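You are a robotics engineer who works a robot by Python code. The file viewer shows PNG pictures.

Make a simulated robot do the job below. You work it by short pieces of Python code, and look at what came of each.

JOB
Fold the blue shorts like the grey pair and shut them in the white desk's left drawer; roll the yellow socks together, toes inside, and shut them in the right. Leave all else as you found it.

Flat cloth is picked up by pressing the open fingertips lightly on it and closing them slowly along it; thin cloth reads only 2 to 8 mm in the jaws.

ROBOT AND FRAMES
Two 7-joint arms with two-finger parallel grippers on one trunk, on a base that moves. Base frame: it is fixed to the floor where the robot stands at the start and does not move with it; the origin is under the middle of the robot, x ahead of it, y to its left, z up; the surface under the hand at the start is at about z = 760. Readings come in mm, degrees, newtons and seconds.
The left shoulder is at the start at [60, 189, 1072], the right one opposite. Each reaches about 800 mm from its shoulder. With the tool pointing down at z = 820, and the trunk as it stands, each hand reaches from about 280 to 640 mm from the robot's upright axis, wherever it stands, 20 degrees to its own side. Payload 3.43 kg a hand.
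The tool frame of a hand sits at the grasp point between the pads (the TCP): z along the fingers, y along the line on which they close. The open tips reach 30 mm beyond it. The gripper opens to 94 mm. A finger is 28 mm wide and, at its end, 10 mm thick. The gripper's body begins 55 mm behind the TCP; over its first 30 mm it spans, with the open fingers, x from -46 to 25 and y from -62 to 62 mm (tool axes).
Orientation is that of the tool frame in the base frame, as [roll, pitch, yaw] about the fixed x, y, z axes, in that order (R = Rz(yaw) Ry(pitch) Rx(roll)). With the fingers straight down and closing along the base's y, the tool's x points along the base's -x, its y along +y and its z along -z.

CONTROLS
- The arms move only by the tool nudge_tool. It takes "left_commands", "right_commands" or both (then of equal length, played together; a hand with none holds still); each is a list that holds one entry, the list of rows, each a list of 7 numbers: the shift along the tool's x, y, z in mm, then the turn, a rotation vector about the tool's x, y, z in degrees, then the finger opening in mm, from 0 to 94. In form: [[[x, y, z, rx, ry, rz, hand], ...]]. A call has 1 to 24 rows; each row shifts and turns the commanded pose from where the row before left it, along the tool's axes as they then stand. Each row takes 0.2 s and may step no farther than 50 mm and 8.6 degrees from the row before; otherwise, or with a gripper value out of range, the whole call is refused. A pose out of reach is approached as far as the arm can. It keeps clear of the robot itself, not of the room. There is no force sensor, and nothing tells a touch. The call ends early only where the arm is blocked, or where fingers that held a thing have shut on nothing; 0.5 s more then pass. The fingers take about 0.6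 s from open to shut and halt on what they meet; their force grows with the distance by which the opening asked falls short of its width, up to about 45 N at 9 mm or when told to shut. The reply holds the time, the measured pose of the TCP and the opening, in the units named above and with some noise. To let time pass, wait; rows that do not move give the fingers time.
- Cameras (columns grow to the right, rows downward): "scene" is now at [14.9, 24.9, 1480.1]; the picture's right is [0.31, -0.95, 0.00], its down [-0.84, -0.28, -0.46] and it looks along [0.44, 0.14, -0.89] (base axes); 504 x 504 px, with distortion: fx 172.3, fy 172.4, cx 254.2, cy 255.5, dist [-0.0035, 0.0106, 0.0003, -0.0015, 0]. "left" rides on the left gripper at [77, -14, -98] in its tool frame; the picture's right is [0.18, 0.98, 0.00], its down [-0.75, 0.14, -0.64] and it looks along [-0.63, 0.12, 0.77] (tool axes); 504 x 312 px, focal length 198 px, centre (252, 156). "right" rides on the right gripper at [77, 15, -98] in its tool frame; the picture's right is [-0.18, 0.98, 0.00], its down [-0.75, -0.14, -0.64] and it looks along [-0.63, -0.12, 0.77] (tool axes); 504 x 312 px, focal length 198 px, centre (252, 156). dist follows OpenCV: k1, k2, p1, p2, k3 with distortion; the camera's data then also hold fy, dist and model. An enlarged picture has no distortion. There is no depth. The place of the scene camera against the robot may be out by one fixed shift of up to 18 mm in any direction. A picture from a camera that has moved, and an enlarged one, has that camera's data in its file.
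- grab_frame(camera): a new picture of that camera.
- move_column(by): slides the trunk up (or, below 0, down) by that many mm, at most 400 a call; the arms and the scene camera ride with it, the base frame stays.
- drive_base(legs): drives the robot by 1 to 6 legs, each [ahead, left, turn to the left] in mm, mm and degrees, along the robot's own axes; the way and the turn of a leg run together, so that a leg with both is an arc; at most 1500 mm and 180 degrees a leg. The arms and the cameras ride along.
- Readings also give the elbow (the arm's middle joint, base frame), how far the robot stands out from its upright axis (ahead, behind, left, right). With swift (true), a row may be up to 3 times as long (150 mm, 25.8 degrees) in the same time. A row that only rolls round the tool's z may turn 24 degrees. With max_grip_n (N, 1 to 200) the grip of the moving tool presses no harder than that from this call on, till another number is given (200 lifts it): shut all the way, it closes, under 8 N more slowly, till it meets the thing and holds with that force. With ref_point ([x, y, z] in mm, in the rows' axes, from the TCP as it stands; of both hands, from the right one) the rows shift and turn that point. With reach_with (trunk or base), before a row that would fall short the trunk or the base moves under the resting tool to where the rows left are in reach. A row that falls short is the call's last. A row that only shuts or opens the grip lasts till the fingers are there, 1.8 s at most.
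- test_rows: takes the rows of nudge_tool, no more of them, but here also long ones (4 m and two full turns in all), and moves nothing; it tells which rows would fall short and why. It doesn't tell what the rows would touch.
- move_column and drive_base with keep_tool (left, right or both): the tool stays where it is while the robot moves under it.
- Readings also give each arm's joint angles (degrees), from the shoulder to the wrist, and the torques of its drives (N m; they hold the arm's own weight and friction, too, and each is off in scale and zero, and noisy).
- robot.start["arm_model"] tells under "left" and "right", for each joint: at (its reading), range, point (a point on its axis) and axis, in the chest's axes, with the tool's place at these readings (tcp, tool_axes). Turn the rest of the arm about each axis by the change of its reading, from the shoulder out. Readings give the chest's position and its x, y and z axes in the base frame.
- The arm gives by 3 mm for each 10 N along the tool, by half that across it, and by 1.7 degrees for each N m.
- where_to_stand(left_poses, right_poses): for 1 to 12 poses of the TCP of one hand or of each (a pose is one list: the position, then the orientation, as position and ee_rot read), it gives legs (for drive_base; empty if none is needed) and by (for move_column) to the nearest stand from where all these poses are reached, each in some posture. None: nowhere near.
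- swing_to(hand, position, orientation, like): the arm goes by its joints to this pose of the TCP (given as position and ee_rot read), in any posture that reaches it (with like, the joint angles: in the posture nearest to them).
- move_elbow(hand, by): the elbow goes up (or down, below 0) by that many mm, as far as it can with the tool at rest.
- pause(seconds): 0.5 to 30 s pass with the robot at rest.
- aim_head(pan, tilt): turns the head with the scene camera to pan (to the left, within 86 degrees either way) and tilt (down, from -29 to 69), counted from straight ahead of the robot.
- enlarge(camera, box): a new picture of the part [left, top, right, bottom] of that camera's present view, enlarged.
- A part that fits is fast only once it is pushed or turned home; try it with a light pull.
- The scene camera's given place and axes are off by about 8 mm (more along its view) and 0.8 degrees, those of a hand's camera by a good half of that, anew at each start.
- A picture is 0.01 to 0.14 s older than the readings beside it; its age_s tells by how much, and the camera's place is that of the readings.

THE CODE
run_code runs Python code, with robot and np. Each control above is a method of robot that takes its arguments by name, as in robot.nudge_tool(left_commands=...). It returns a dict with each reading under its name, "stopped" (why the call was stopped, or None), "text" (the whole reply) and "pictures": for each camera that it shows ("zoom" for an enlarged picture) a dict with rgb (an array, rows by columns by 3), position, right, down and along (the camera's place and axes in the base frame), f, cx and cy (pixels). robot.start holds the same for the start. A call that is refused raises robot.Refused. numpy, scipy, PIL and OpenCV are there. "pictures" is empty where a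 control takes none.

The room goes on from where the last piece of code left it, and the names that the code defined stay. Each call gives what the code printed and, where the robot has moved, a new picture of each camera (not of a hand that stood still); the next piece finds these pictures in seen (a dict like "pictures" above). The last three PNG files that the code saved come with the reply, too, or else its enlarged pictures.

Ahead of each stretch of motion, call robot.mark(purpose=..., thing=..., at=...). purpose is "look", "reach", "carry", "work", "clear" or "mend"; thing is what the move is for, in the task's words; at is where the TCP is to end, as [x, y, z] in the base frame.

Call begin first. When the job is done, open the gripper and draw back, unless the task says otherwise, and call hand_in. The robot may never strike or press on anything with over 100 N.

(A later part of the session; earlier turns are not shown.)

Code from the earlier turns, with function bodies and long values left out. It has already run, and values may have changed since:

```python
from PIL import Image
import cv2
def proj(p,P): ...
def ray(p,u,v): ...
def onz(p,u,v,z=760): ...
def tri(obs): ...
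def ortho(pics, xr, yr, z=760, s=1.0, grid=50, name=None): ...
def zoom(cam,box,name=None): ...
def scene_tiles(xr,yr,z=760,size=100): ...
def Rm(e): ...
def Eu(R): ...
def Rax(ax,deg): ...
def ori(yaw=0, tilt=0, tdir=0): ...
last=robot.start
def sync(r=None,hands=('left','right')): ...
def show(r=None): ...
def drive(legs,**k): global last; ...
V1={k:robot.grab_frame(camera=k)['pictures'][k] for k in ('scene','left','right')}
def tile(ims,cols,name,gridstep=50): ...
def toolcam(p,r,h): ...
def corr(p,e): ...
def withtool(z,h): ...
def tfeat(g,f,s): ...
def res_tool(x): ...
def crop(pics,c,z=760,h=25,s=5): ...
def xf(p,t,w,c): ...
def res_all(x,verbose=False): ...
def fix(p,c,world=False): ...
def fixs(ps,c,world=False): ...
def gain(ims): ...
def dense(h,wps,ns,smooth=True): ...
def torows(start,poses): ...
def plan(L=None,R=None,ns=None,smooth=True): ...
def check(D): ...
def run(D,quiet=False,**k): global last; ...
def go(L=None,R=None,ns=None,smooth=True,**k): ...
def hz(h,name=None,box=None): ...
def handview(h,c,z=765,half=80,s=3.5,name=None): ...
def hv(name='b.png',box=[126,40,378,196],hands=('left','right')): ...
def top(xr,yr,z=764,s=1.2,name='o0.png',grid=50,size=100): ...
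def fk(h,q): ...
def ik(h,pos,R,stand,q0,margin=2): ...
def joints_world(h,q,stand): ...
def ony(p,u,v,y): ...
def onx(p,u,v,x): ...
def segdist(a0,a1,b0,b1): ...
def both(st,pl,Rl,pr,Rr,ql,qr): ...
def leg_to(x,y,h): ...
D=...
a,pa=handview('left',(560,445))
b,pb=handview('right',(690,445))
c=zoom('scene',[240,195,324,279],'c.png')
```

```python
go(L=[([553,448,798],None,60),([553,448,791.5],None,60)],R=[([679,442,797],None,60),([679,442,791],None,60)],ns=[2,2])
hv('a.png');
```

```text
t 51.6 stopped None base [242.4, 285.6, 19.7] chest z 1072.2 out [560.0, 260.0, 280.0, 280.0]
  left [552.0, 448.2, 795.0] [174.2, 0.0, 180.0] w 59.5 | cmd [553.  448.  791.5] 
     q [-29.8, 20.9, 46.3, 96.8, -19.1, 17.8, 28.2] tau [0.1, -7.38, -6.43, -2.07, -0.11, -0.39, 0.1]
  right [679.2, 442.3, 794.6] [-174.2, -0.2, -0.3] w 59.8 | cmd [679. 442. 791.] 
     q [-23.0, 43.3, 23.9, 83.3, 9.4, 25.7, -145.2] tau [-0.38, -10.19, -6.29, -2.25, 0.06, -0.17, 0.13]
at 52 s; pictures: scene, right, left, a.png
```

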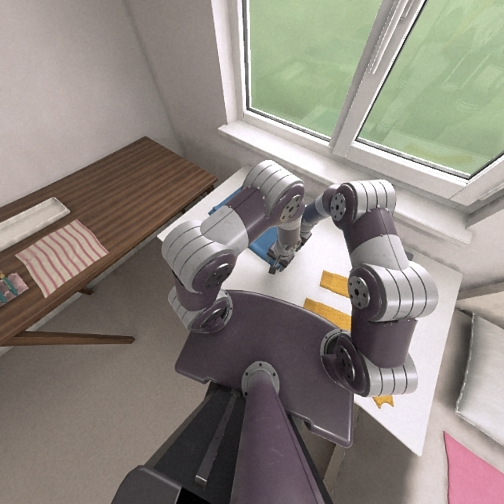

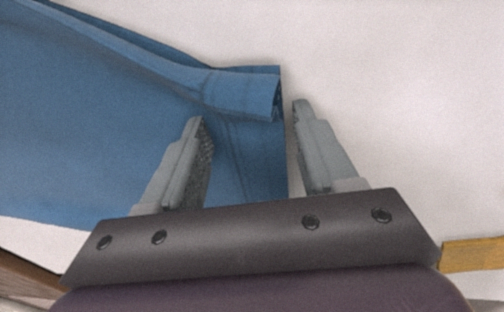

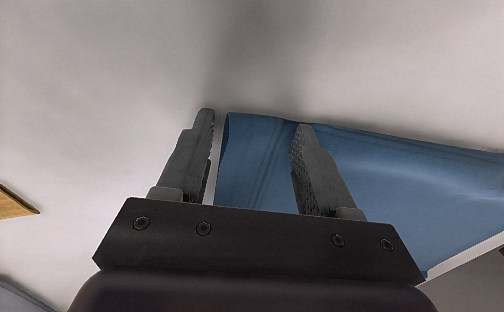

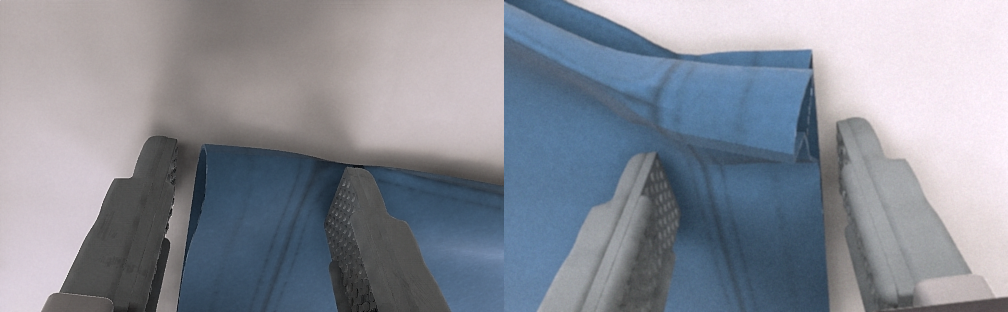

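```python
robot.mark(purpose='work',thing='blue shorts',at=[553,445,792])
go(L=[([553,445,792.5],ori(0,13,90),14),(None,None,0)],R=[([679,439,792],ori(180,13,90),14),(None,None,0)],ns=[10,1],smooth=False,max_grip_n=25)
hv('a.png',box=[170,50,340,155]);
```

```text
t 55.1 stopped None base [242.4, 285.7, 19.7] chest z 1071.9 out [550.0, 260.0, 280.0, 270.0]
  left [553.7, 444.8, 795.5] [166.6, 0.2, 179.9] w 7.5 | cmd [553.  445.  792.5] 
     q [-34.9, 19.6, 51.0, 91.4, -32.5, 24.8, 45.4] tau [-1.02, -7.53, -5.8, -1.44, 0.32, -0.47, 0.05]
  right [679.9, 439.9, 796.7] [-166.5, -0.1, 0.0] w 5.4 | cmd [679. 439. 792.] 
     q [-19.9, 38.4, 30.5, 84.0, 30.0, 20.9, -167.9] tau [0.11, -9.02, -5.44, -1.44, -0.26, -0.01, 0.0]
at 55 s; pictures: scene, right, left, a.png
```

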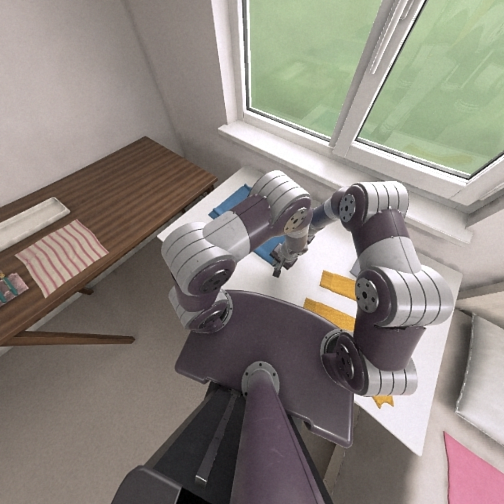

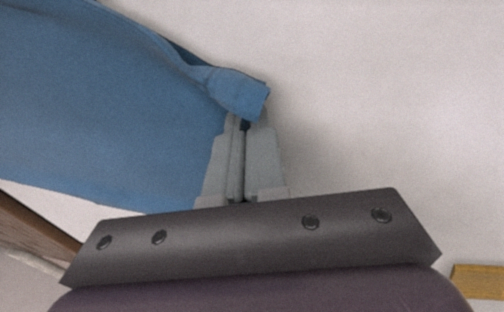

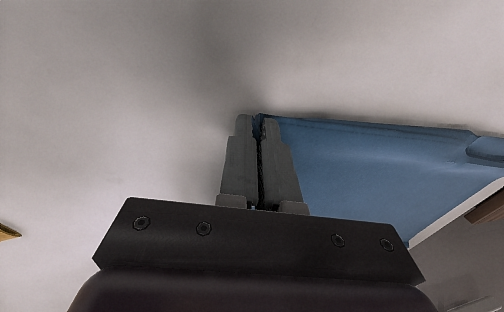

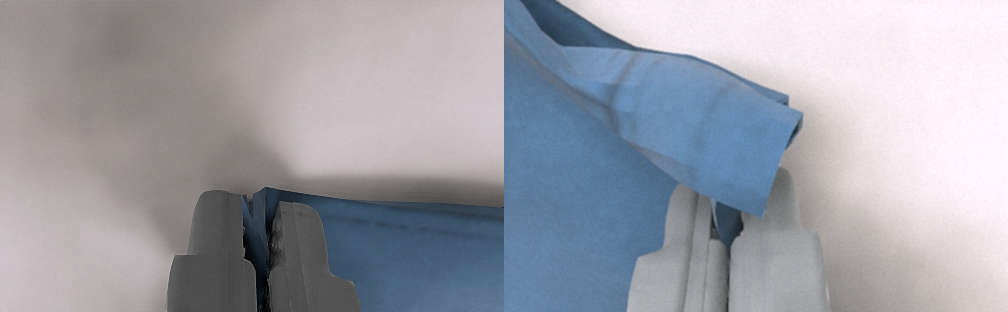

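```python
robot.mark(purpose='work',thing='blue shorts',at=[553,450,900])
go(L=[([553,447,820],ori(0,11,90),0),([553,455,900],ori(0,8,90),0)],R=[([679,441,820],ori(180,11,90),0),([679,449,900],ori(180,8,90),0)],ns=[2,4])
hv('a.png',box=[126,20,378,176]);
c=zoom('scene',[235,195,335,295],'c.png')
```

```text
t 56.9 stopped None base [242.5, 285.6, 19.7] chest z 1071.7 out [560.0, 260.0, 280.0, 280.0]
  left [552.4, 455.4, 900.6] [171.9, 0.0, 179.8] w 5.8 | cmd [553. 455. 900.] 
     q [-30.0, 6.2, 38.6, 104.1, -14.7, 33.3, 22.5] tau [-0.97, -8.51, -8.32, -3.18, -0.08, 0.2, 0.1]
  right [679.2, 449.0, 899.7] [-172.0, -0.1, -0.1] w 4.8 | cmd [679. 449. 900.] 
     q [-22.9, 30.3, 20.2, 87.9, 9.7, 36.4, -144.7] tau [0.03, -14.3, -9.74, -4.69, 0.11, -0.35, 0.02]
at 57 s; pictures: scene, right, left, a.png, c.png
```

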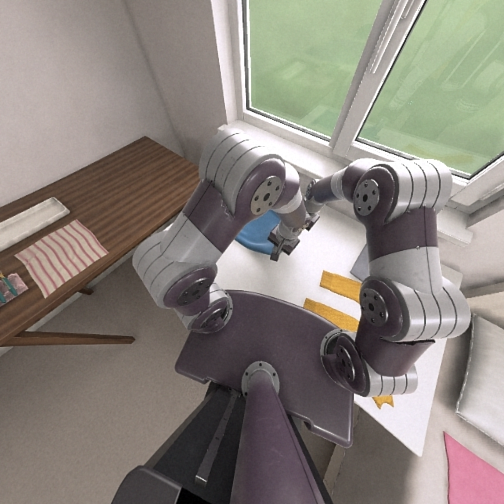

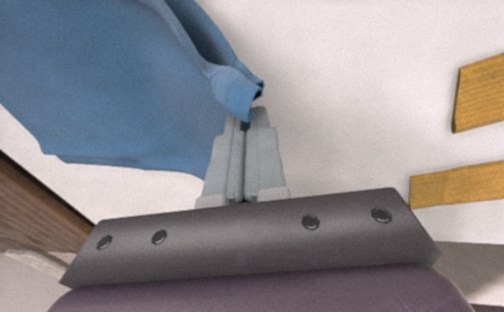

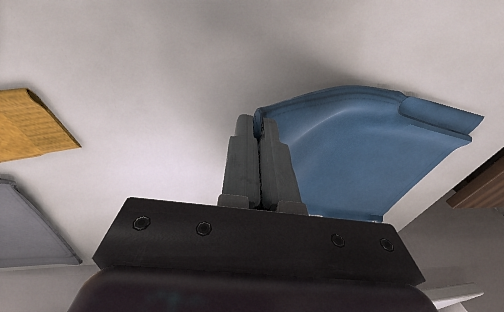

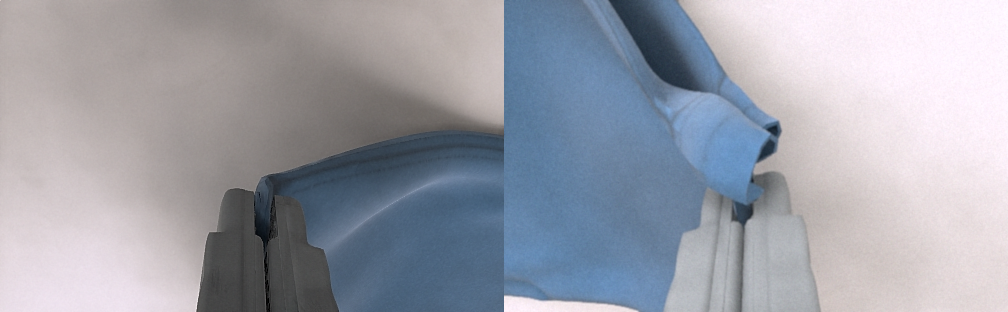

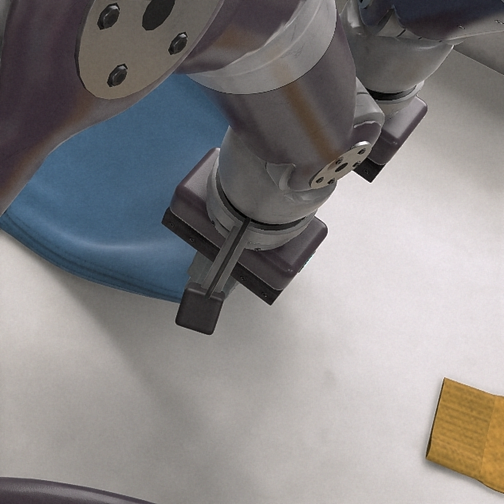

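```python
robot.mark(purpose='work',thing='blue shorts',at=[553,455,1180])
def column(by,**k):
    global last
    last=robot.move_column(by=by,**k);sync();show();return last
column(280)
a=robot.grab_frame(camera='left')['pictures']['left'];b=robot.grab_frame(camera='right')['pictures']['right']
hv('a.png',box=[126,20,378,176]);
c=zoom('scene',[215,195,335,315],'c.png')
```

```text
t 60.8 stopped None base [242.5, 285.6, 19.7] chest z 1350.8 out [560.0, 260.0, 280.0, 280.0]
  left [553.0, 455.1, 1179.7] [171.9, 0.0, 179.8] w 5.8 | cmd [ 553.   455.1 1179.7] 
     q [-30.1, 6.3, 38.5, 104.2, -14.7, 33.2, 22.5] tau [-0.29, -9.18, -9.07, -2.93, -0.12, 0.27, 0.04]
  right [679.2, 449.2, 1179.0] [-172.0, -0.1, -0.1] w 4.8 | cmd [ 679.2  449.2 1179. ] 
     q [-22.9, 31.3, 18.1, 89.3, 9.8, 36.0, -144.8] tau [-0.07, -14.25, -10.41, -4.72, 0.03, -0.19, 0.12]
at 61 s; pictures: scene, right, left, a.png, c.png
```

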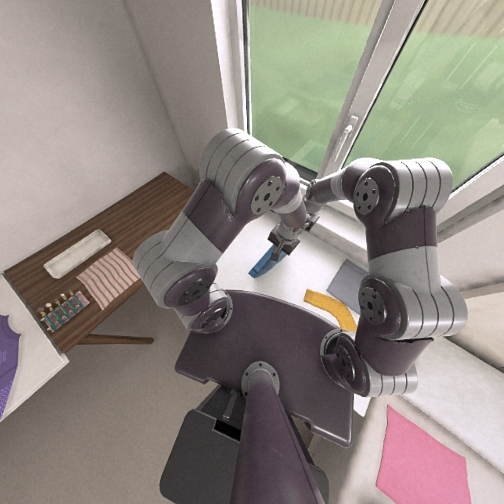

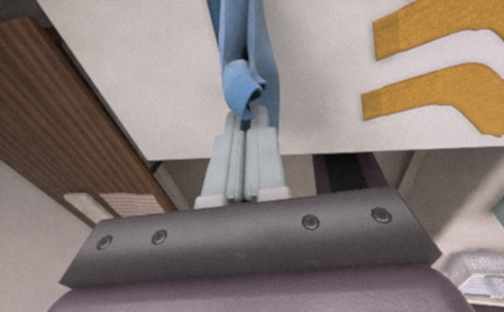

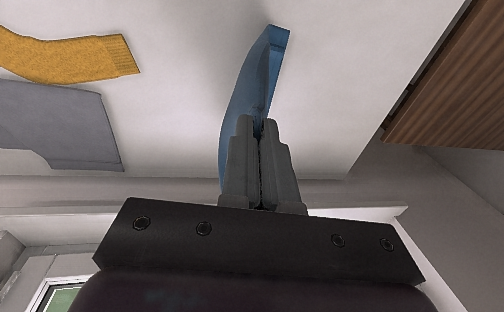

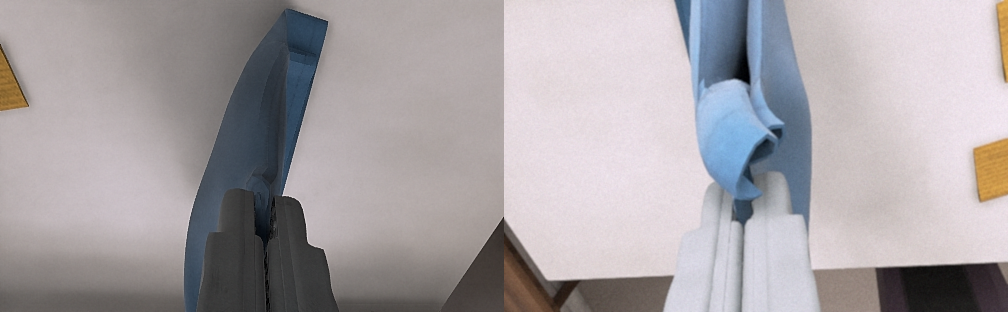

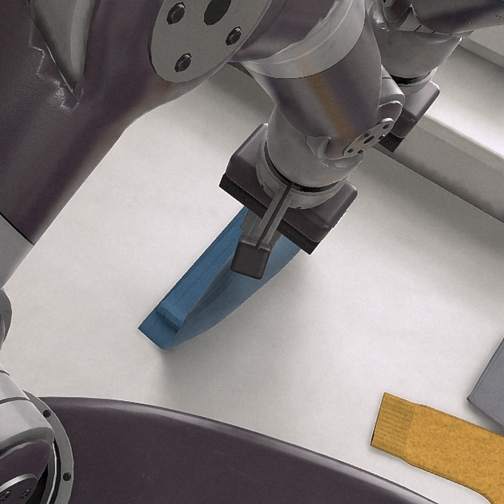

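```python
def pairposes(c,ang,z,tilt,sep=126.5,dz=0):
    # ang: direction from right grip to left grip (deg); cloth trails toward ang-90
    u=np.array([np.cos(np.radians(ang)),np.sin(np.radians(ang)),0]);c=np.array([c[0],c[1],z])
    return (c+u*sep/2,ori(ang-180,tilt,ang-90),0),(c-u*sep/2,ori(ang,tilt,ang-90),0)
hd=last['robot x, y, heading'][2]
Lw=[];Rw=[];ns=[]
c0=np.array([616,452.]);c1=np.array([671,513.])
for f,z,n in [(0.04,1230,3),(0.3,1247,3),(0.55,1247,3),(0.8,1247,3),(1,1247,3)]:
    l,r=pairposes(c0+(c1-c0)*f,180+(90+hd-180)*f,z,8+6*f);Lw.append(l);Rw.append(r);ns.append(n)
robot.mark(purpose='carry',thing='blue shorts',at=[610,783,1247])
D=plan(L=Lw,R=Rw,ns=ns);check(D)
```

```text
left 15 max step 21.1 6.1
right 15 max step 21.4 6.1
every row is in reach
at 61 s; pictures: scene
```

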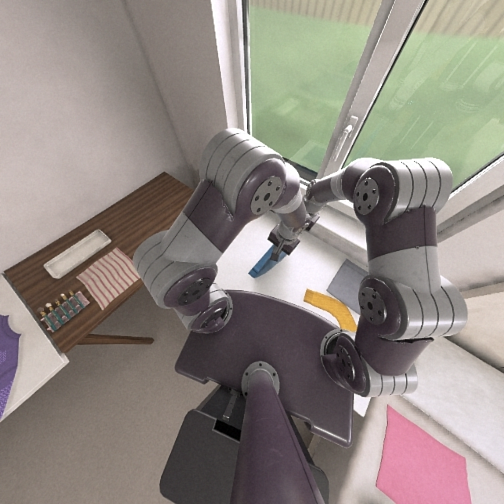

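```python
run(D)
drive([leg_to(140,645,0)])
c=zoom('scene',[215,165,355,305],'c.png')
hv('a.png',box=[126,0,378,156]);
```

```text
t 65.0 stopped None base [242.5, 285.6, 19.7] chest z 1350.9 out [520.0, 260.0, 260.0, 280.0]
  left [649.0, 573.1, 1246.8] [166.1, 0.1, 110.1] w 5.8 | cmd [ 649.7  572.5 1247. ] 
     q [-8.7, 11.5, 26.5, 96.2, -3.9, 32.0, -78.0] tau [0.14, -9.89, -9.42, -4.61, -0.07, -0.41, -0.05]
  right [692.1, 453.2, 1247.4] [-165.9, 0.1, -70.4] w 4.8 | cmd [ 692.3  453.5 1247. ] 
     q [-27.6, 23.2, 16.1, 91.7, -10.7, 36.9, -54.2] tau [-0.27, -13.26, -9.99, -5.65, -0.09, -0.41, 0.08]
t 68.2 stopped None base [140.1, 645.0, -0.1] chest z 1351.0 out [520.0, 260.0, 260.0, 280.0]
  left [620.3, 776.2, 1246.4] [166.1, 0.1, 90.2] w 5.8 | cmd [ 620.3  776.2 1246.4] 
     q [-8.7, 11.5, 26.6, 96.1, -3.9, 32.0, -78.0] tau [-0.61, -10.26, -9.67, -4.85, -0.19, -0.24, -0.01]
  right [619.9, 648.5, 1247.3] [-166.0, 0.0, -90.2] w 4.8 | cmd [ 619.9  648.5 1247.3] 
     q [-27.6, 23.3, 16.0, 91.5, -10.7, 37.1, -54.4] tau [-0.15, -12.81, -10.21, -6.02, -0.06, -0.38, 0.04]
at 69 s; pictures: scene, right, left, c.png, a.png
```

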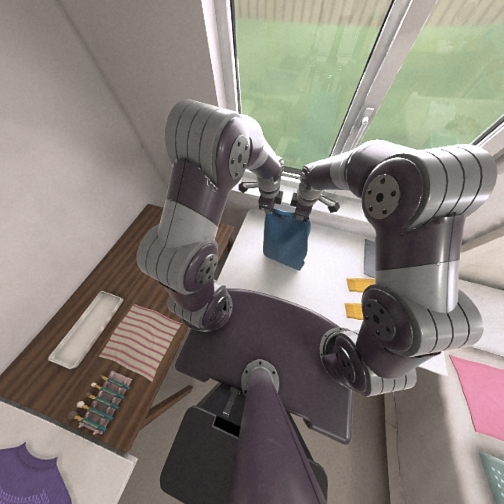

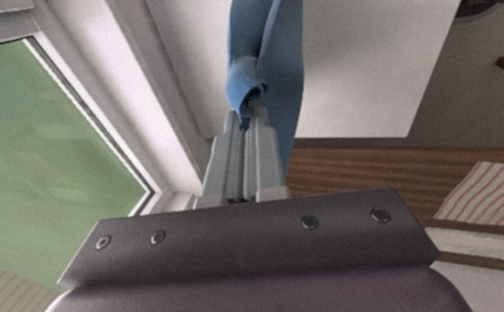

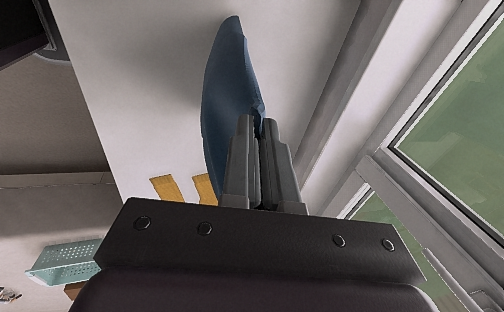

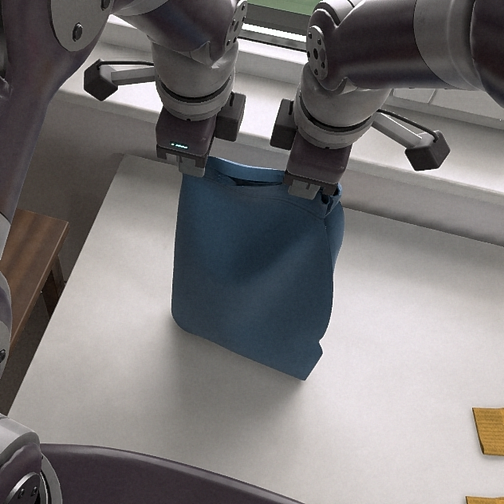

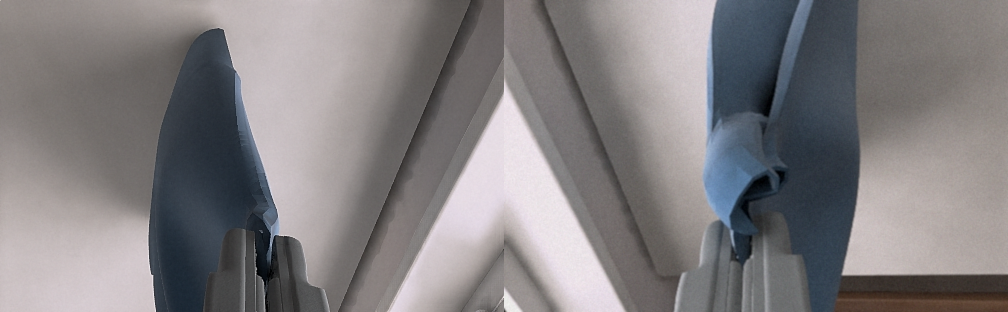

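```python
robot.mark(purpose='work',thing='blue shorts',at=[392,776,1005])
def PW(x,z,t,yl=776,yr=648.5): return ([x,yl,z],ori(-90,t,0),0),([x,yr,z],ori(90,t,0),0)
W=[PW(590,1222,13),PW(490,1112,7),PW(395,1008,0)]
D=plan(L=[w[0] for w in W],R=[w[1] for w in W],ns=[3,6,6]);check(D);run(D)
T4=top((330,800),(400,900),s=1.8,z=766,name='o1.png')
hv('a.png',box=[60,0,444,238]);
```

```text
left 15 max step 27.5 1.2
right 15 max step 27.4 1.2
every row is in reach
t 72.9 stopped None base [140.1, 644.9, -0.1] chest z 1351.0 out [320.0, 260.0, 270.0, 280.0]
  left [395.4, 775.3, 1007.6] [179.8, 0.1, 90.0] w 5.8 | cmd [ 395.  776. 1008.] 
     q [-16.3, 2.8, 84.1, 92.9, -22.8, -0.1, -50.9] tau [-0.04, -6.37, -7.24, -0.53, -0.02, -0.02, 0.03]
  right [394.9, 648.4, 1008.0] [-179.8, 0.1, -89.8] w 4.8 | cmd [ 395.   648.5 1008. ] 
     q [-44.7, 28.3, 52.1, 99.2, -22.2, 0.3, -23.4] tau [-0.25, -10.23, -7.02, -1.18, 0.04, -0.01, 0.09]
at 73 s; pictures: scene, right, left, o1.png, a.png
```

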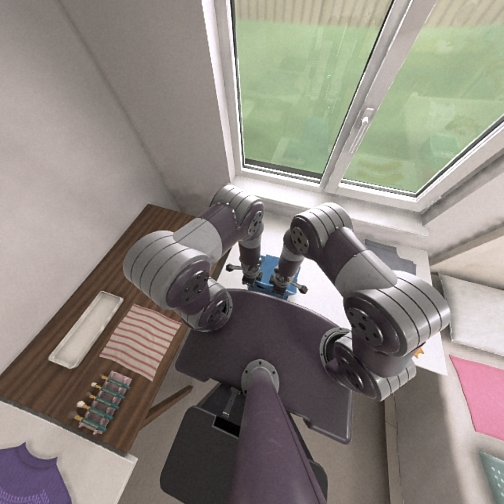

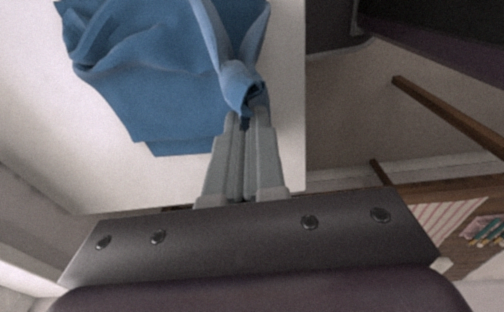

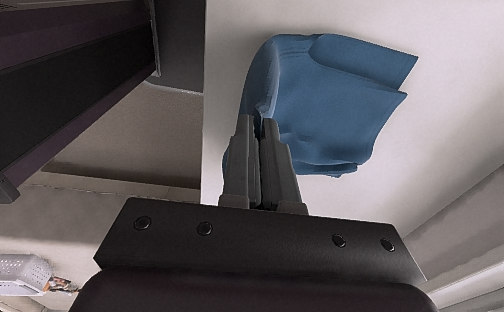

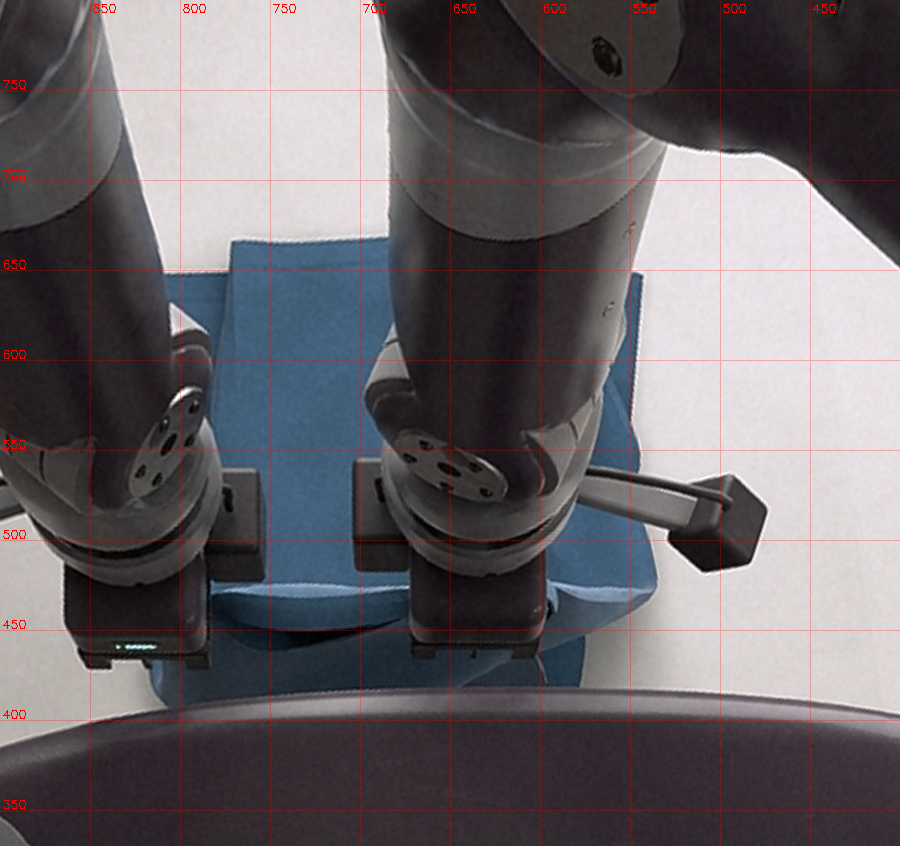

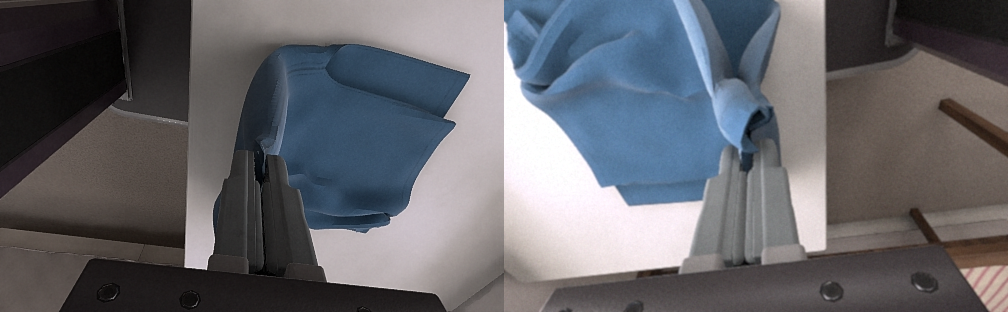

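```python
a=zoom('right',[40,0,300,162]);b=zoom('left',[200,20,450,186])
Image.fromarray(cv2.resize(a['rgb'],None,fx=2,fy=2,interpolation=cv2.INTER_CUBIC)).save('a.png')
Image.fromarray(cv2.resize(b['rgb'],None,fx=2,fy=2,interpolation=cv2.INTER_CUBIC)).save('b.png')
o1=ortho([fix(a,'right',True)],(330,750),(450,880),z=766,s=1.4);o2=ortho([fix(b,'left',True)],(330,750),(450,880),z=766,s=1.4)
tile([o2,o1],2,'c.png',0);
```

```text
at 73 s; pictures: a.png, b.png, c.png
```

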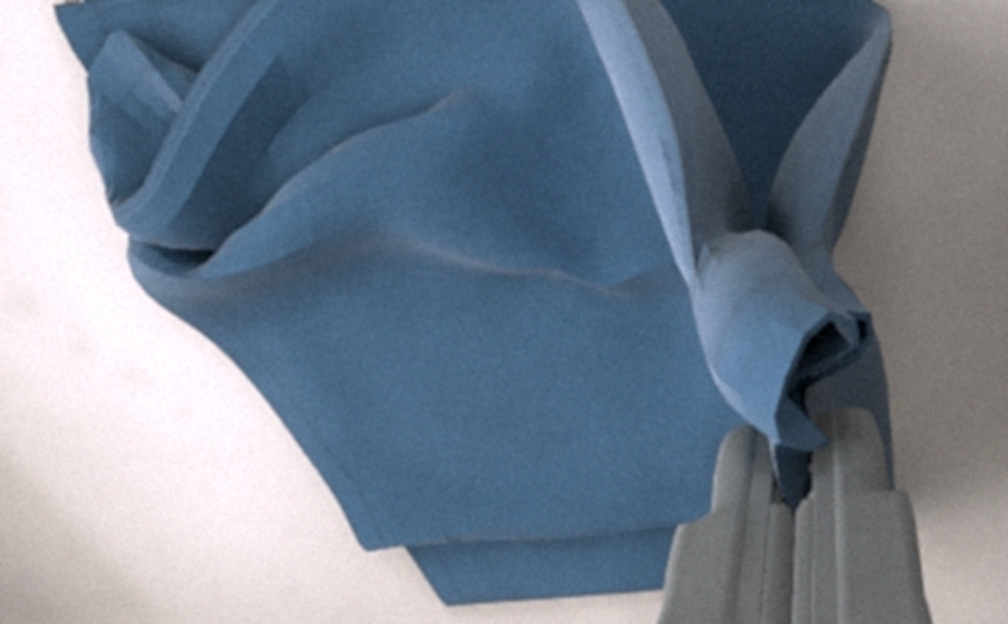

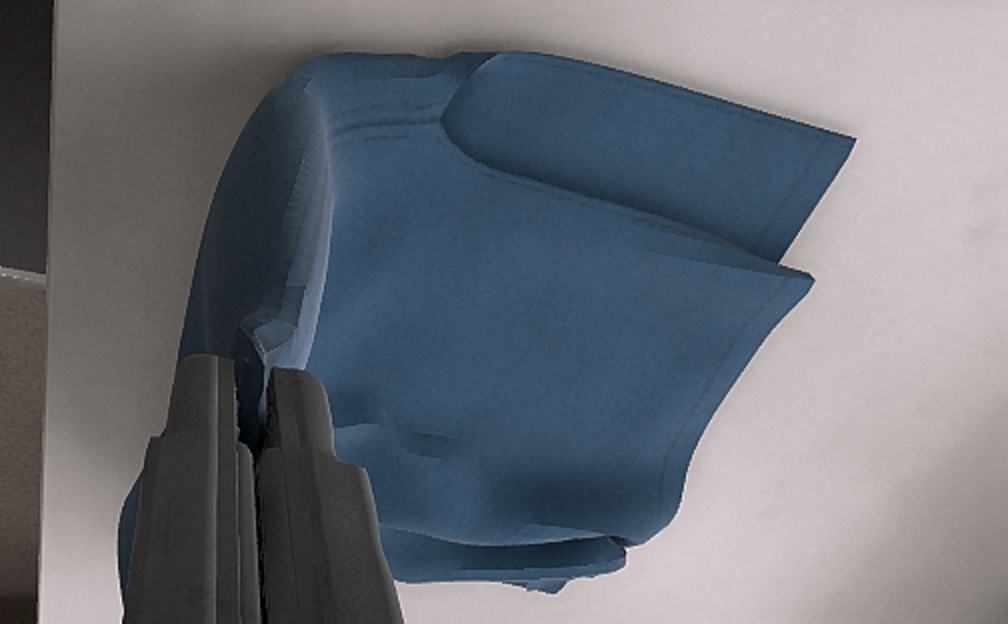

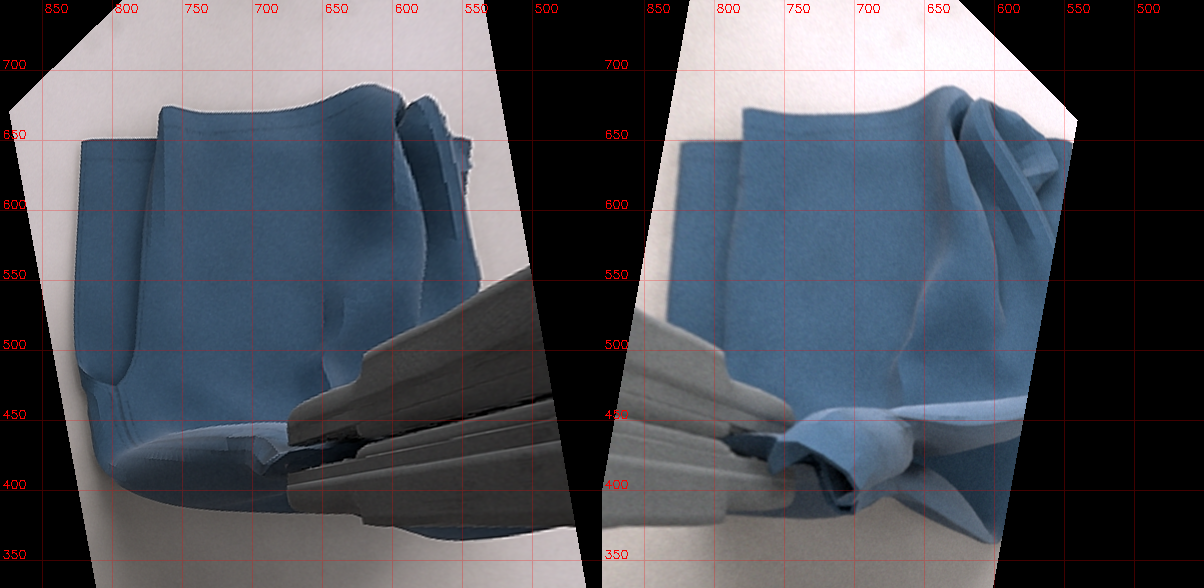

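```python
a=zoom('right',[45,0,185,87]);b=zoom('left',[280,130,380,192])
def big(p,name,k=2,gamma=1.0):
    im=p['rgb'].astype(float)/255
    im=(np.clip(im,0,1)**gamma*255).astype(np.uint8)
    Image.fromarray(cv2.resize(im,None,fx=k,fy=k,interpolation=cv2.INTER_CUBIC)).save(name)
big(a,'a.png');big(b,'b.png',gamma=0.7)
c=zoom('scene',[245,235,329,319]);big(c,'c.png',gamma=0.8)
```

```text
at 73 s; pictures: a.png, b.png, c.png
```

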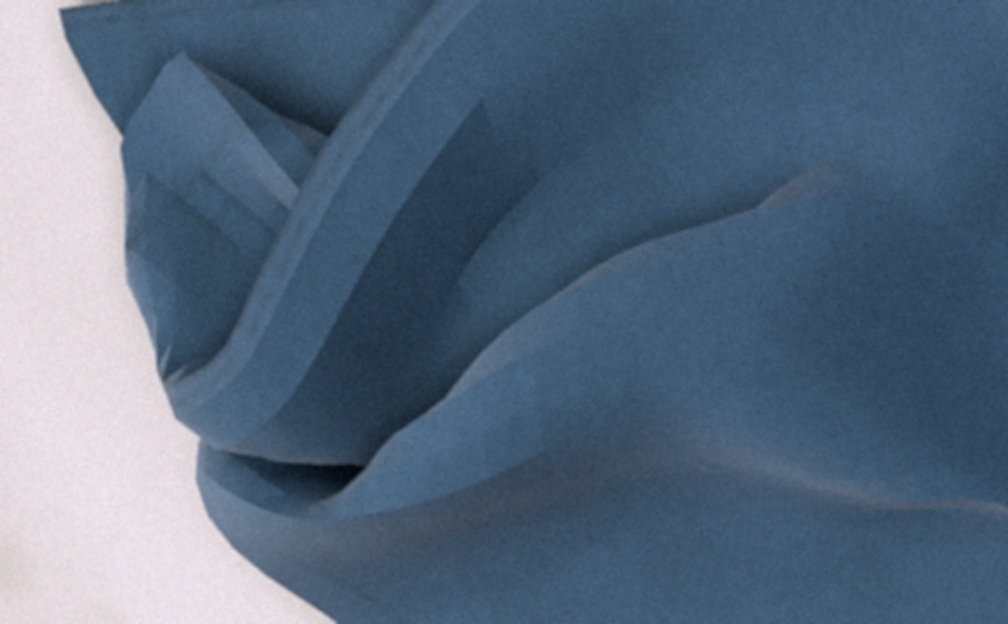

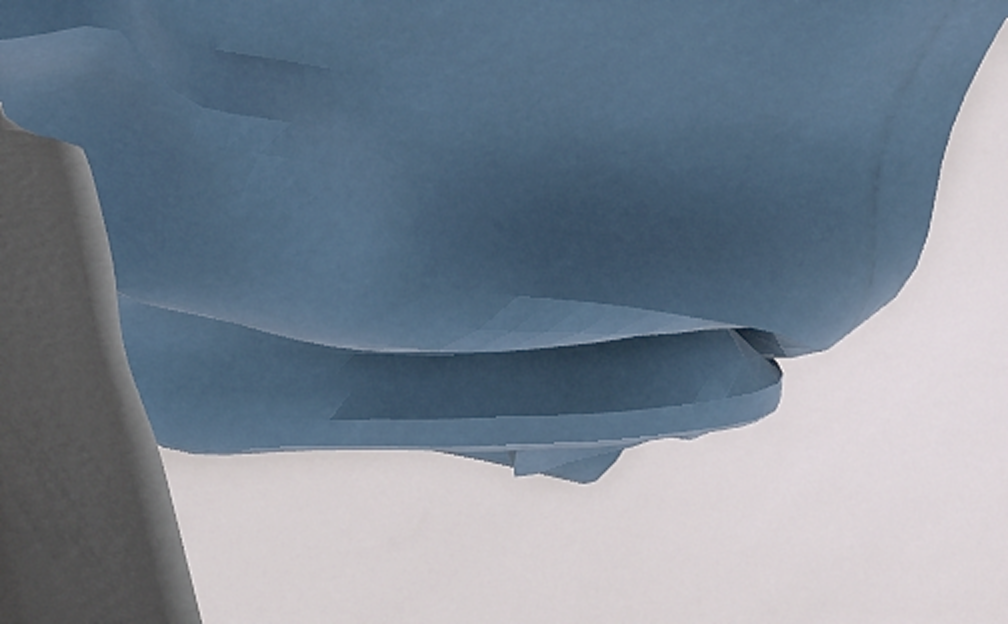

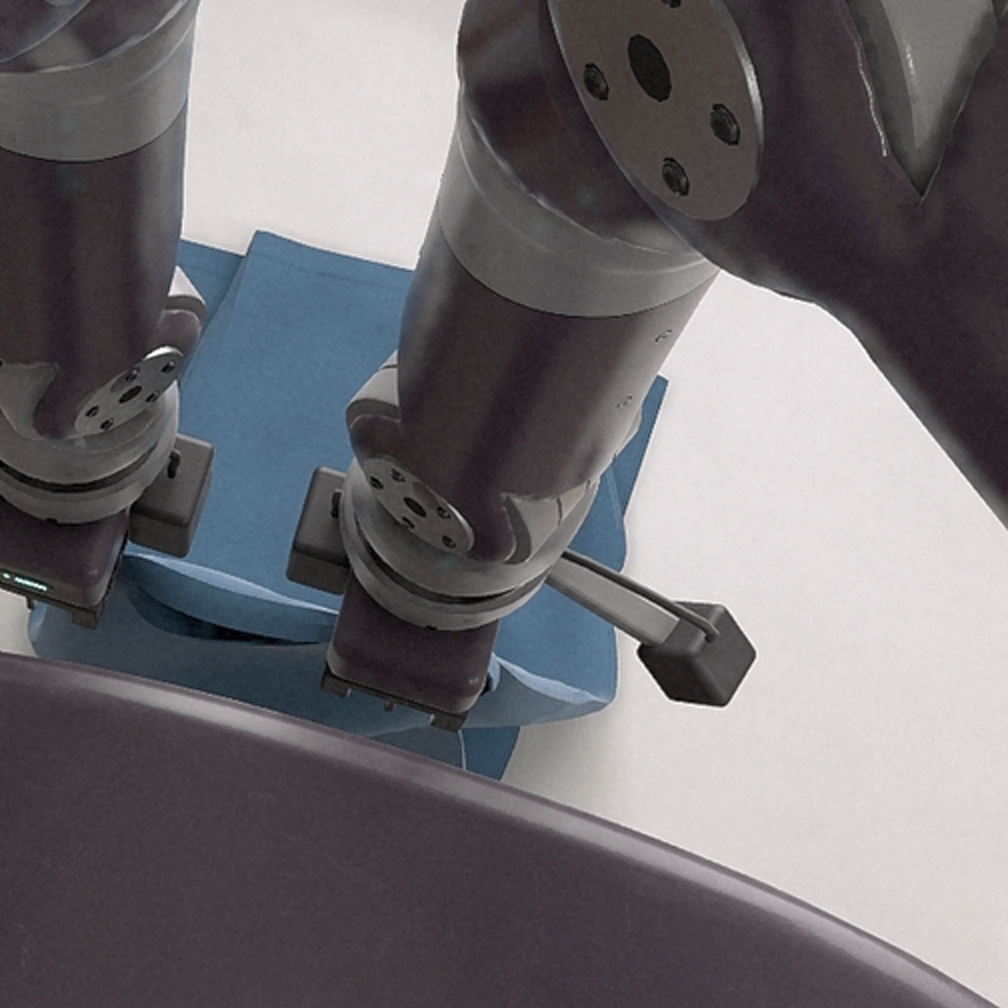

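```python
qL=np.array(last['left_joint angles']);qR=np.array(last['right_joint angles'])
qL2=np.array([-9,12,26,96,-4,32,-78.]);qR2=np.array([-27,23,16,91,-10,37,-54.])
for st,x,z,t in [((140,645,0,1351),690,1255,25),((140,645,0,1351),720,1255,30),((140,645,0,1351),750,1255,35)]:
    a=both(st,[x,776,z+8],ori(-90,t,0),[x,649,z-8],ori(90,t,0),qL2,qR2);print(x,a[2:],np.round(a[0]),np.round(a[1]))
# window sill corner from two scene views
p1=V1['scene'];p2=seen['scene']
s1=zoom('scene',[210,150,294,234]);
tile([s1['rgb'],cv2.resize(p1['rgb'][100:184,200:284],None,fx=6,fy=6,interpolation=cv2.INTER_CUBIC)],2,'a.png');
```

```text
690 (0, 0, 127) [ -8.  17.  25.  88.  -8.  25. -75.] [-26.  29.  17.  83. -22.  30. -48.]
720 (0, 0, 127) [ -8.  20.  25.  85. -11.  21. -73.] [-25.  32.  18.  79. -28.  27. -43.]
750 (0, 0, 127) [ -8.  23.  26.  80. -15.  16. -69.] [-24.  34.  20.  74. -35.  24. -38.]
at 73 s; pictures: a.png
```

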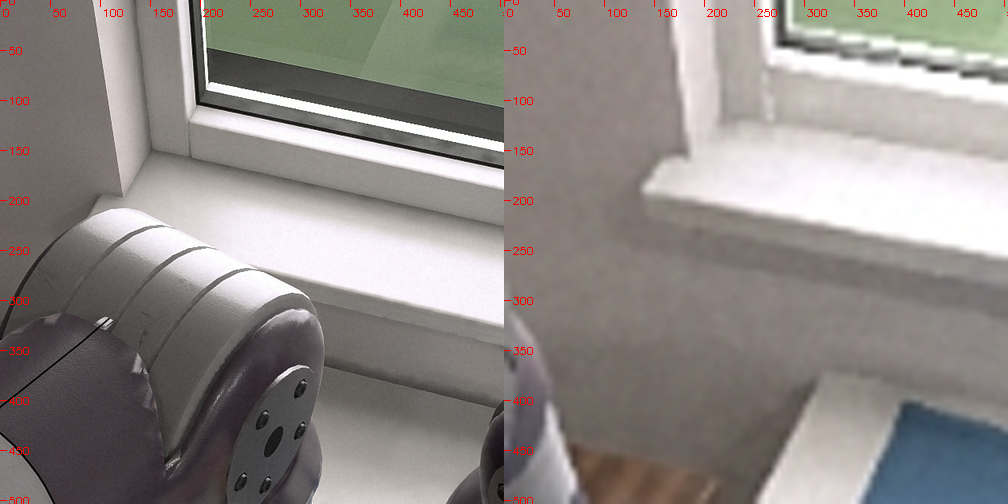

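```python
def PW(x,z,t,yc=712.2,roll=0,sep=127.5):
    Rr=Rax([1,0,0],roll);u=Rr@np.array([0,1.,0]);c=np.array([x,yc,z])
    return (c+u*sep/2,Rr@ori(-90,t,0),0),(c-u*sep/2,Rr@ori(90,t,0),0)
def pairgo(W,ns,chk=True,**k):
    D=plan(L=[w[0] for w in W],R=[w[1] for w in W],ns=ns)
    if chk: check(D)
    return run(D,**k)
robot.mark(purpose='mend',thing='blue shorts',at=[700,776,1265])
pairgo([PW(490,1120,10),PW(600,1230,20,roll=4),PW(690,1262,25,roll=7)],[5,5,4])
c=zoom('scene',[225,170,345,290],'c.png')
a=zoom('left',[150,0,350,124]);b=zoom('right',[150,0,350,124]);tile([a['rgb'],b['rgb']],2,'a.png',0);
```

```text
left 14 max step 34.1 2.2
right 14 max step 32.8 2.2
every row is in reach
t 76.3 stopped None base [140.1, 644.9, -0.1] chest z 1355.0 out [580.0, 260.0, 270.0, 270.0]
  left [689.6, 774.6, 1270.1] [155.4, -7.1, 89.8] w 5.8 | cmd [ 690.   775.5 1269.8] 
     q [-11.3, 11.9, 36.3, 78.6, -21.4, 31.6, -64.2] tau [-0.37, -11.2, -11.29, -5.84, -0.19, -0.43, -0.01]
  right [689.3, 648.8, 1254.9] [-155.3, 7.0, -90.0] w 4.8 | cmd [ 690.   648.9 1254.2] 
     q [-23.0, 24.3, 22.7, 81.7, -8.1, 25.9, -59.1] tau [-0.42, -13.51, -11.17, -6.46, -0.13, -0.63, 0.05]
at 77 s; pictures: scene, right, left, c.png, a.png
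```

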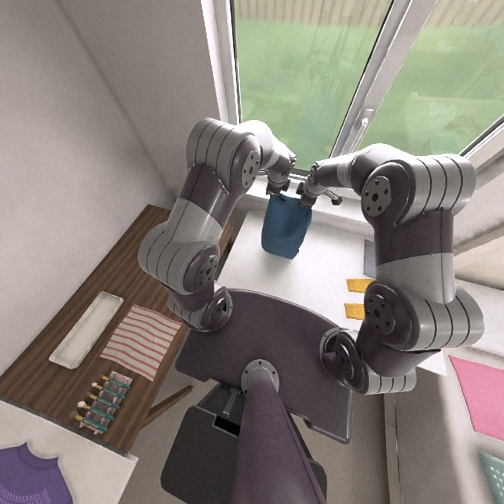

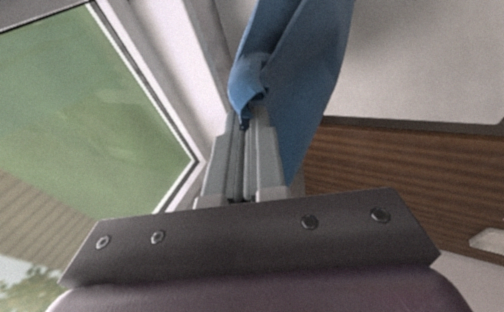

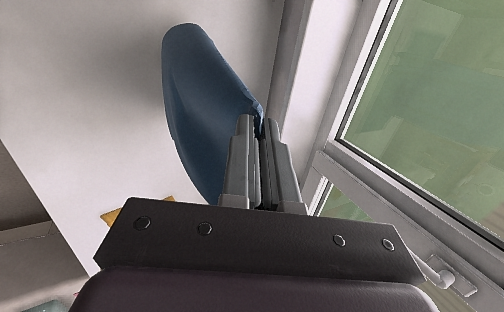

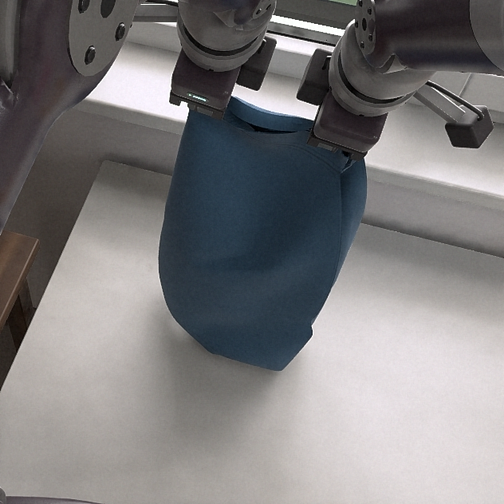

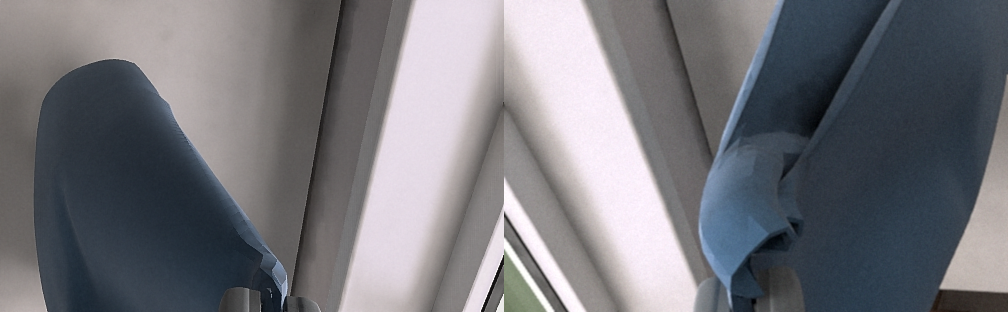

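```python
robot.mark(purpose='mend',thing='blue shorts',at=[850,746,1255])
pairgo([PW(700,1262,22,roll=-2)],[3],quiet=True)
drive([[150,-30,0]])
c=zoom('scene',[225,170,345,290],'c.png')
a=zoom('left',[100,0,350,156]);b=zoom('right',[150,0,400,156]);tile([a['rgb'],b['rgb']],2,'a.png',0);
```

```text
left 3 max step 4.7 3.2
right 3 max step 4.7 3.2
every row is in reach
t 80.8 stopped None base [290.7, 612.0, -0.3] chest z 1355.0 out [590.0, 240.0, 260.0, 280.0]
  left [849.4, 745.2, 1259.5] [157.8, 2.0, 89.9] w 5.8 | cmd [ 849.4  745.2 1259.5] 
     q [-6.9, 15.9, 33.5, 77.3, -1.5, 30.9, -81.7] tau [-0.63, -12.7, -10.7, -4.92, -0.09, -0.64, 0.06]
  right [849.1, 618.1, 1264.4] [-158.0, -2.0, -90.1] w 4.8 | cmd [ 849.1  618.1 1264.4] 
     q [-25.4, 29.7, 18.6, 74.5, -17.6, 39.1, -53.1] tau [-0.22, -15.54, -11.1, -6.06, -0.34, -0.62, 0.03]
at 81 s; pictures: scene, right, left, c.png, a.png
```

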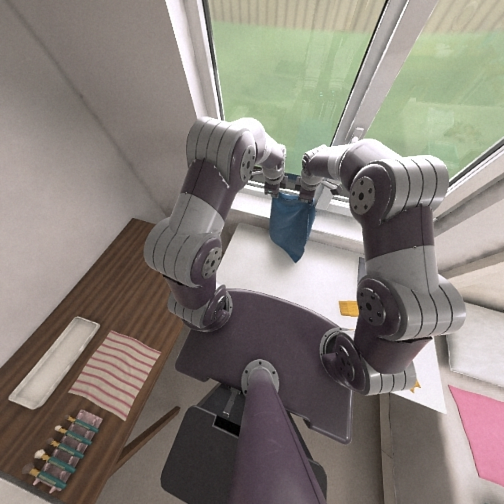

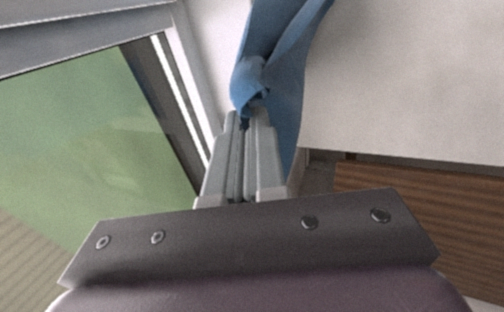

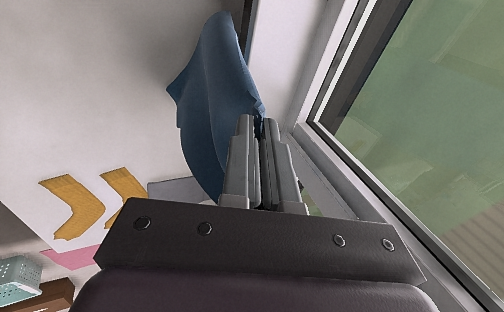

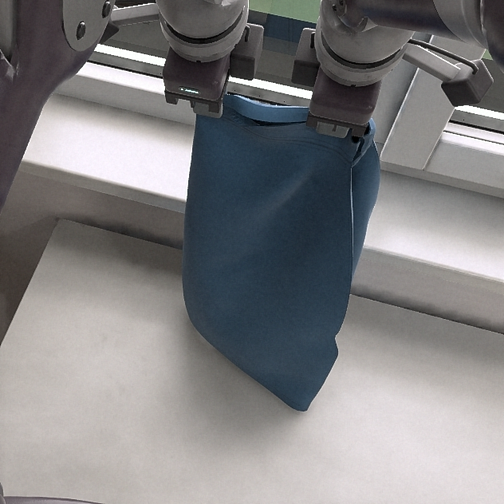

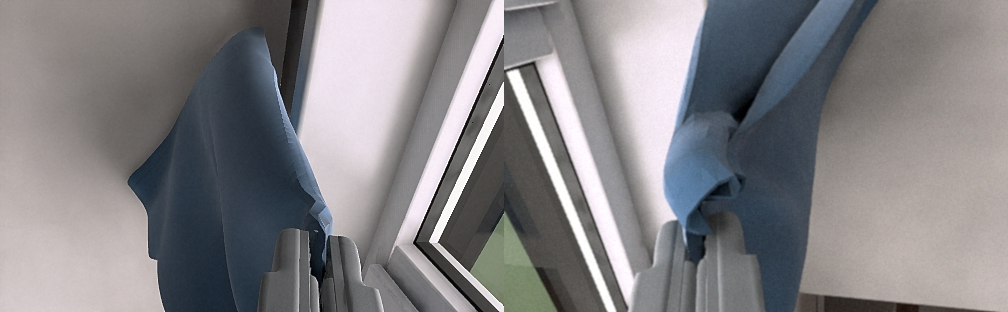

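```python
print(tri([(fix(c,'scene'),303,411),(fix(a,'left',True),127,183)]))
print(tri([(fix(c,'scene'),337,345),(fix(a,'left',True),149,255)]))
```

```text
(array([807.91, 524.79, 717.34]), [np.float64(1.0678063889241707), np.float64(1.0678063889242166)])
(array([819.77, 525.51, 911.47]), [np.float64(0.5052787226104224), np.float64(0.5052787226102823)])
at 81 s; pictures: none, as the robot has not moved
```

```python
print(onz(fix(c,'scene'),56,221,759),onz(fix(c,'scene'),303,411,762),onz(fix(a,'left',True),127,183,762))
Ls=[robot.grab_frame(camera='left')['pictures']['left'],zoom('left',[20,150,180,250])]
o=ortho(fixs(Ls,'left',True),(300,900),(-200,700),z=764,s=1.2,name='a.png')
T=top((300,1050),(100,1050),s=1.0,name='b.png',z=761)
```

```text
[1004.48 1007.47  759.  ] [785.38 530.89 762.  ] [807.43 545.57 762.  ]
at 85 s; pictures: a.png, b.png
```

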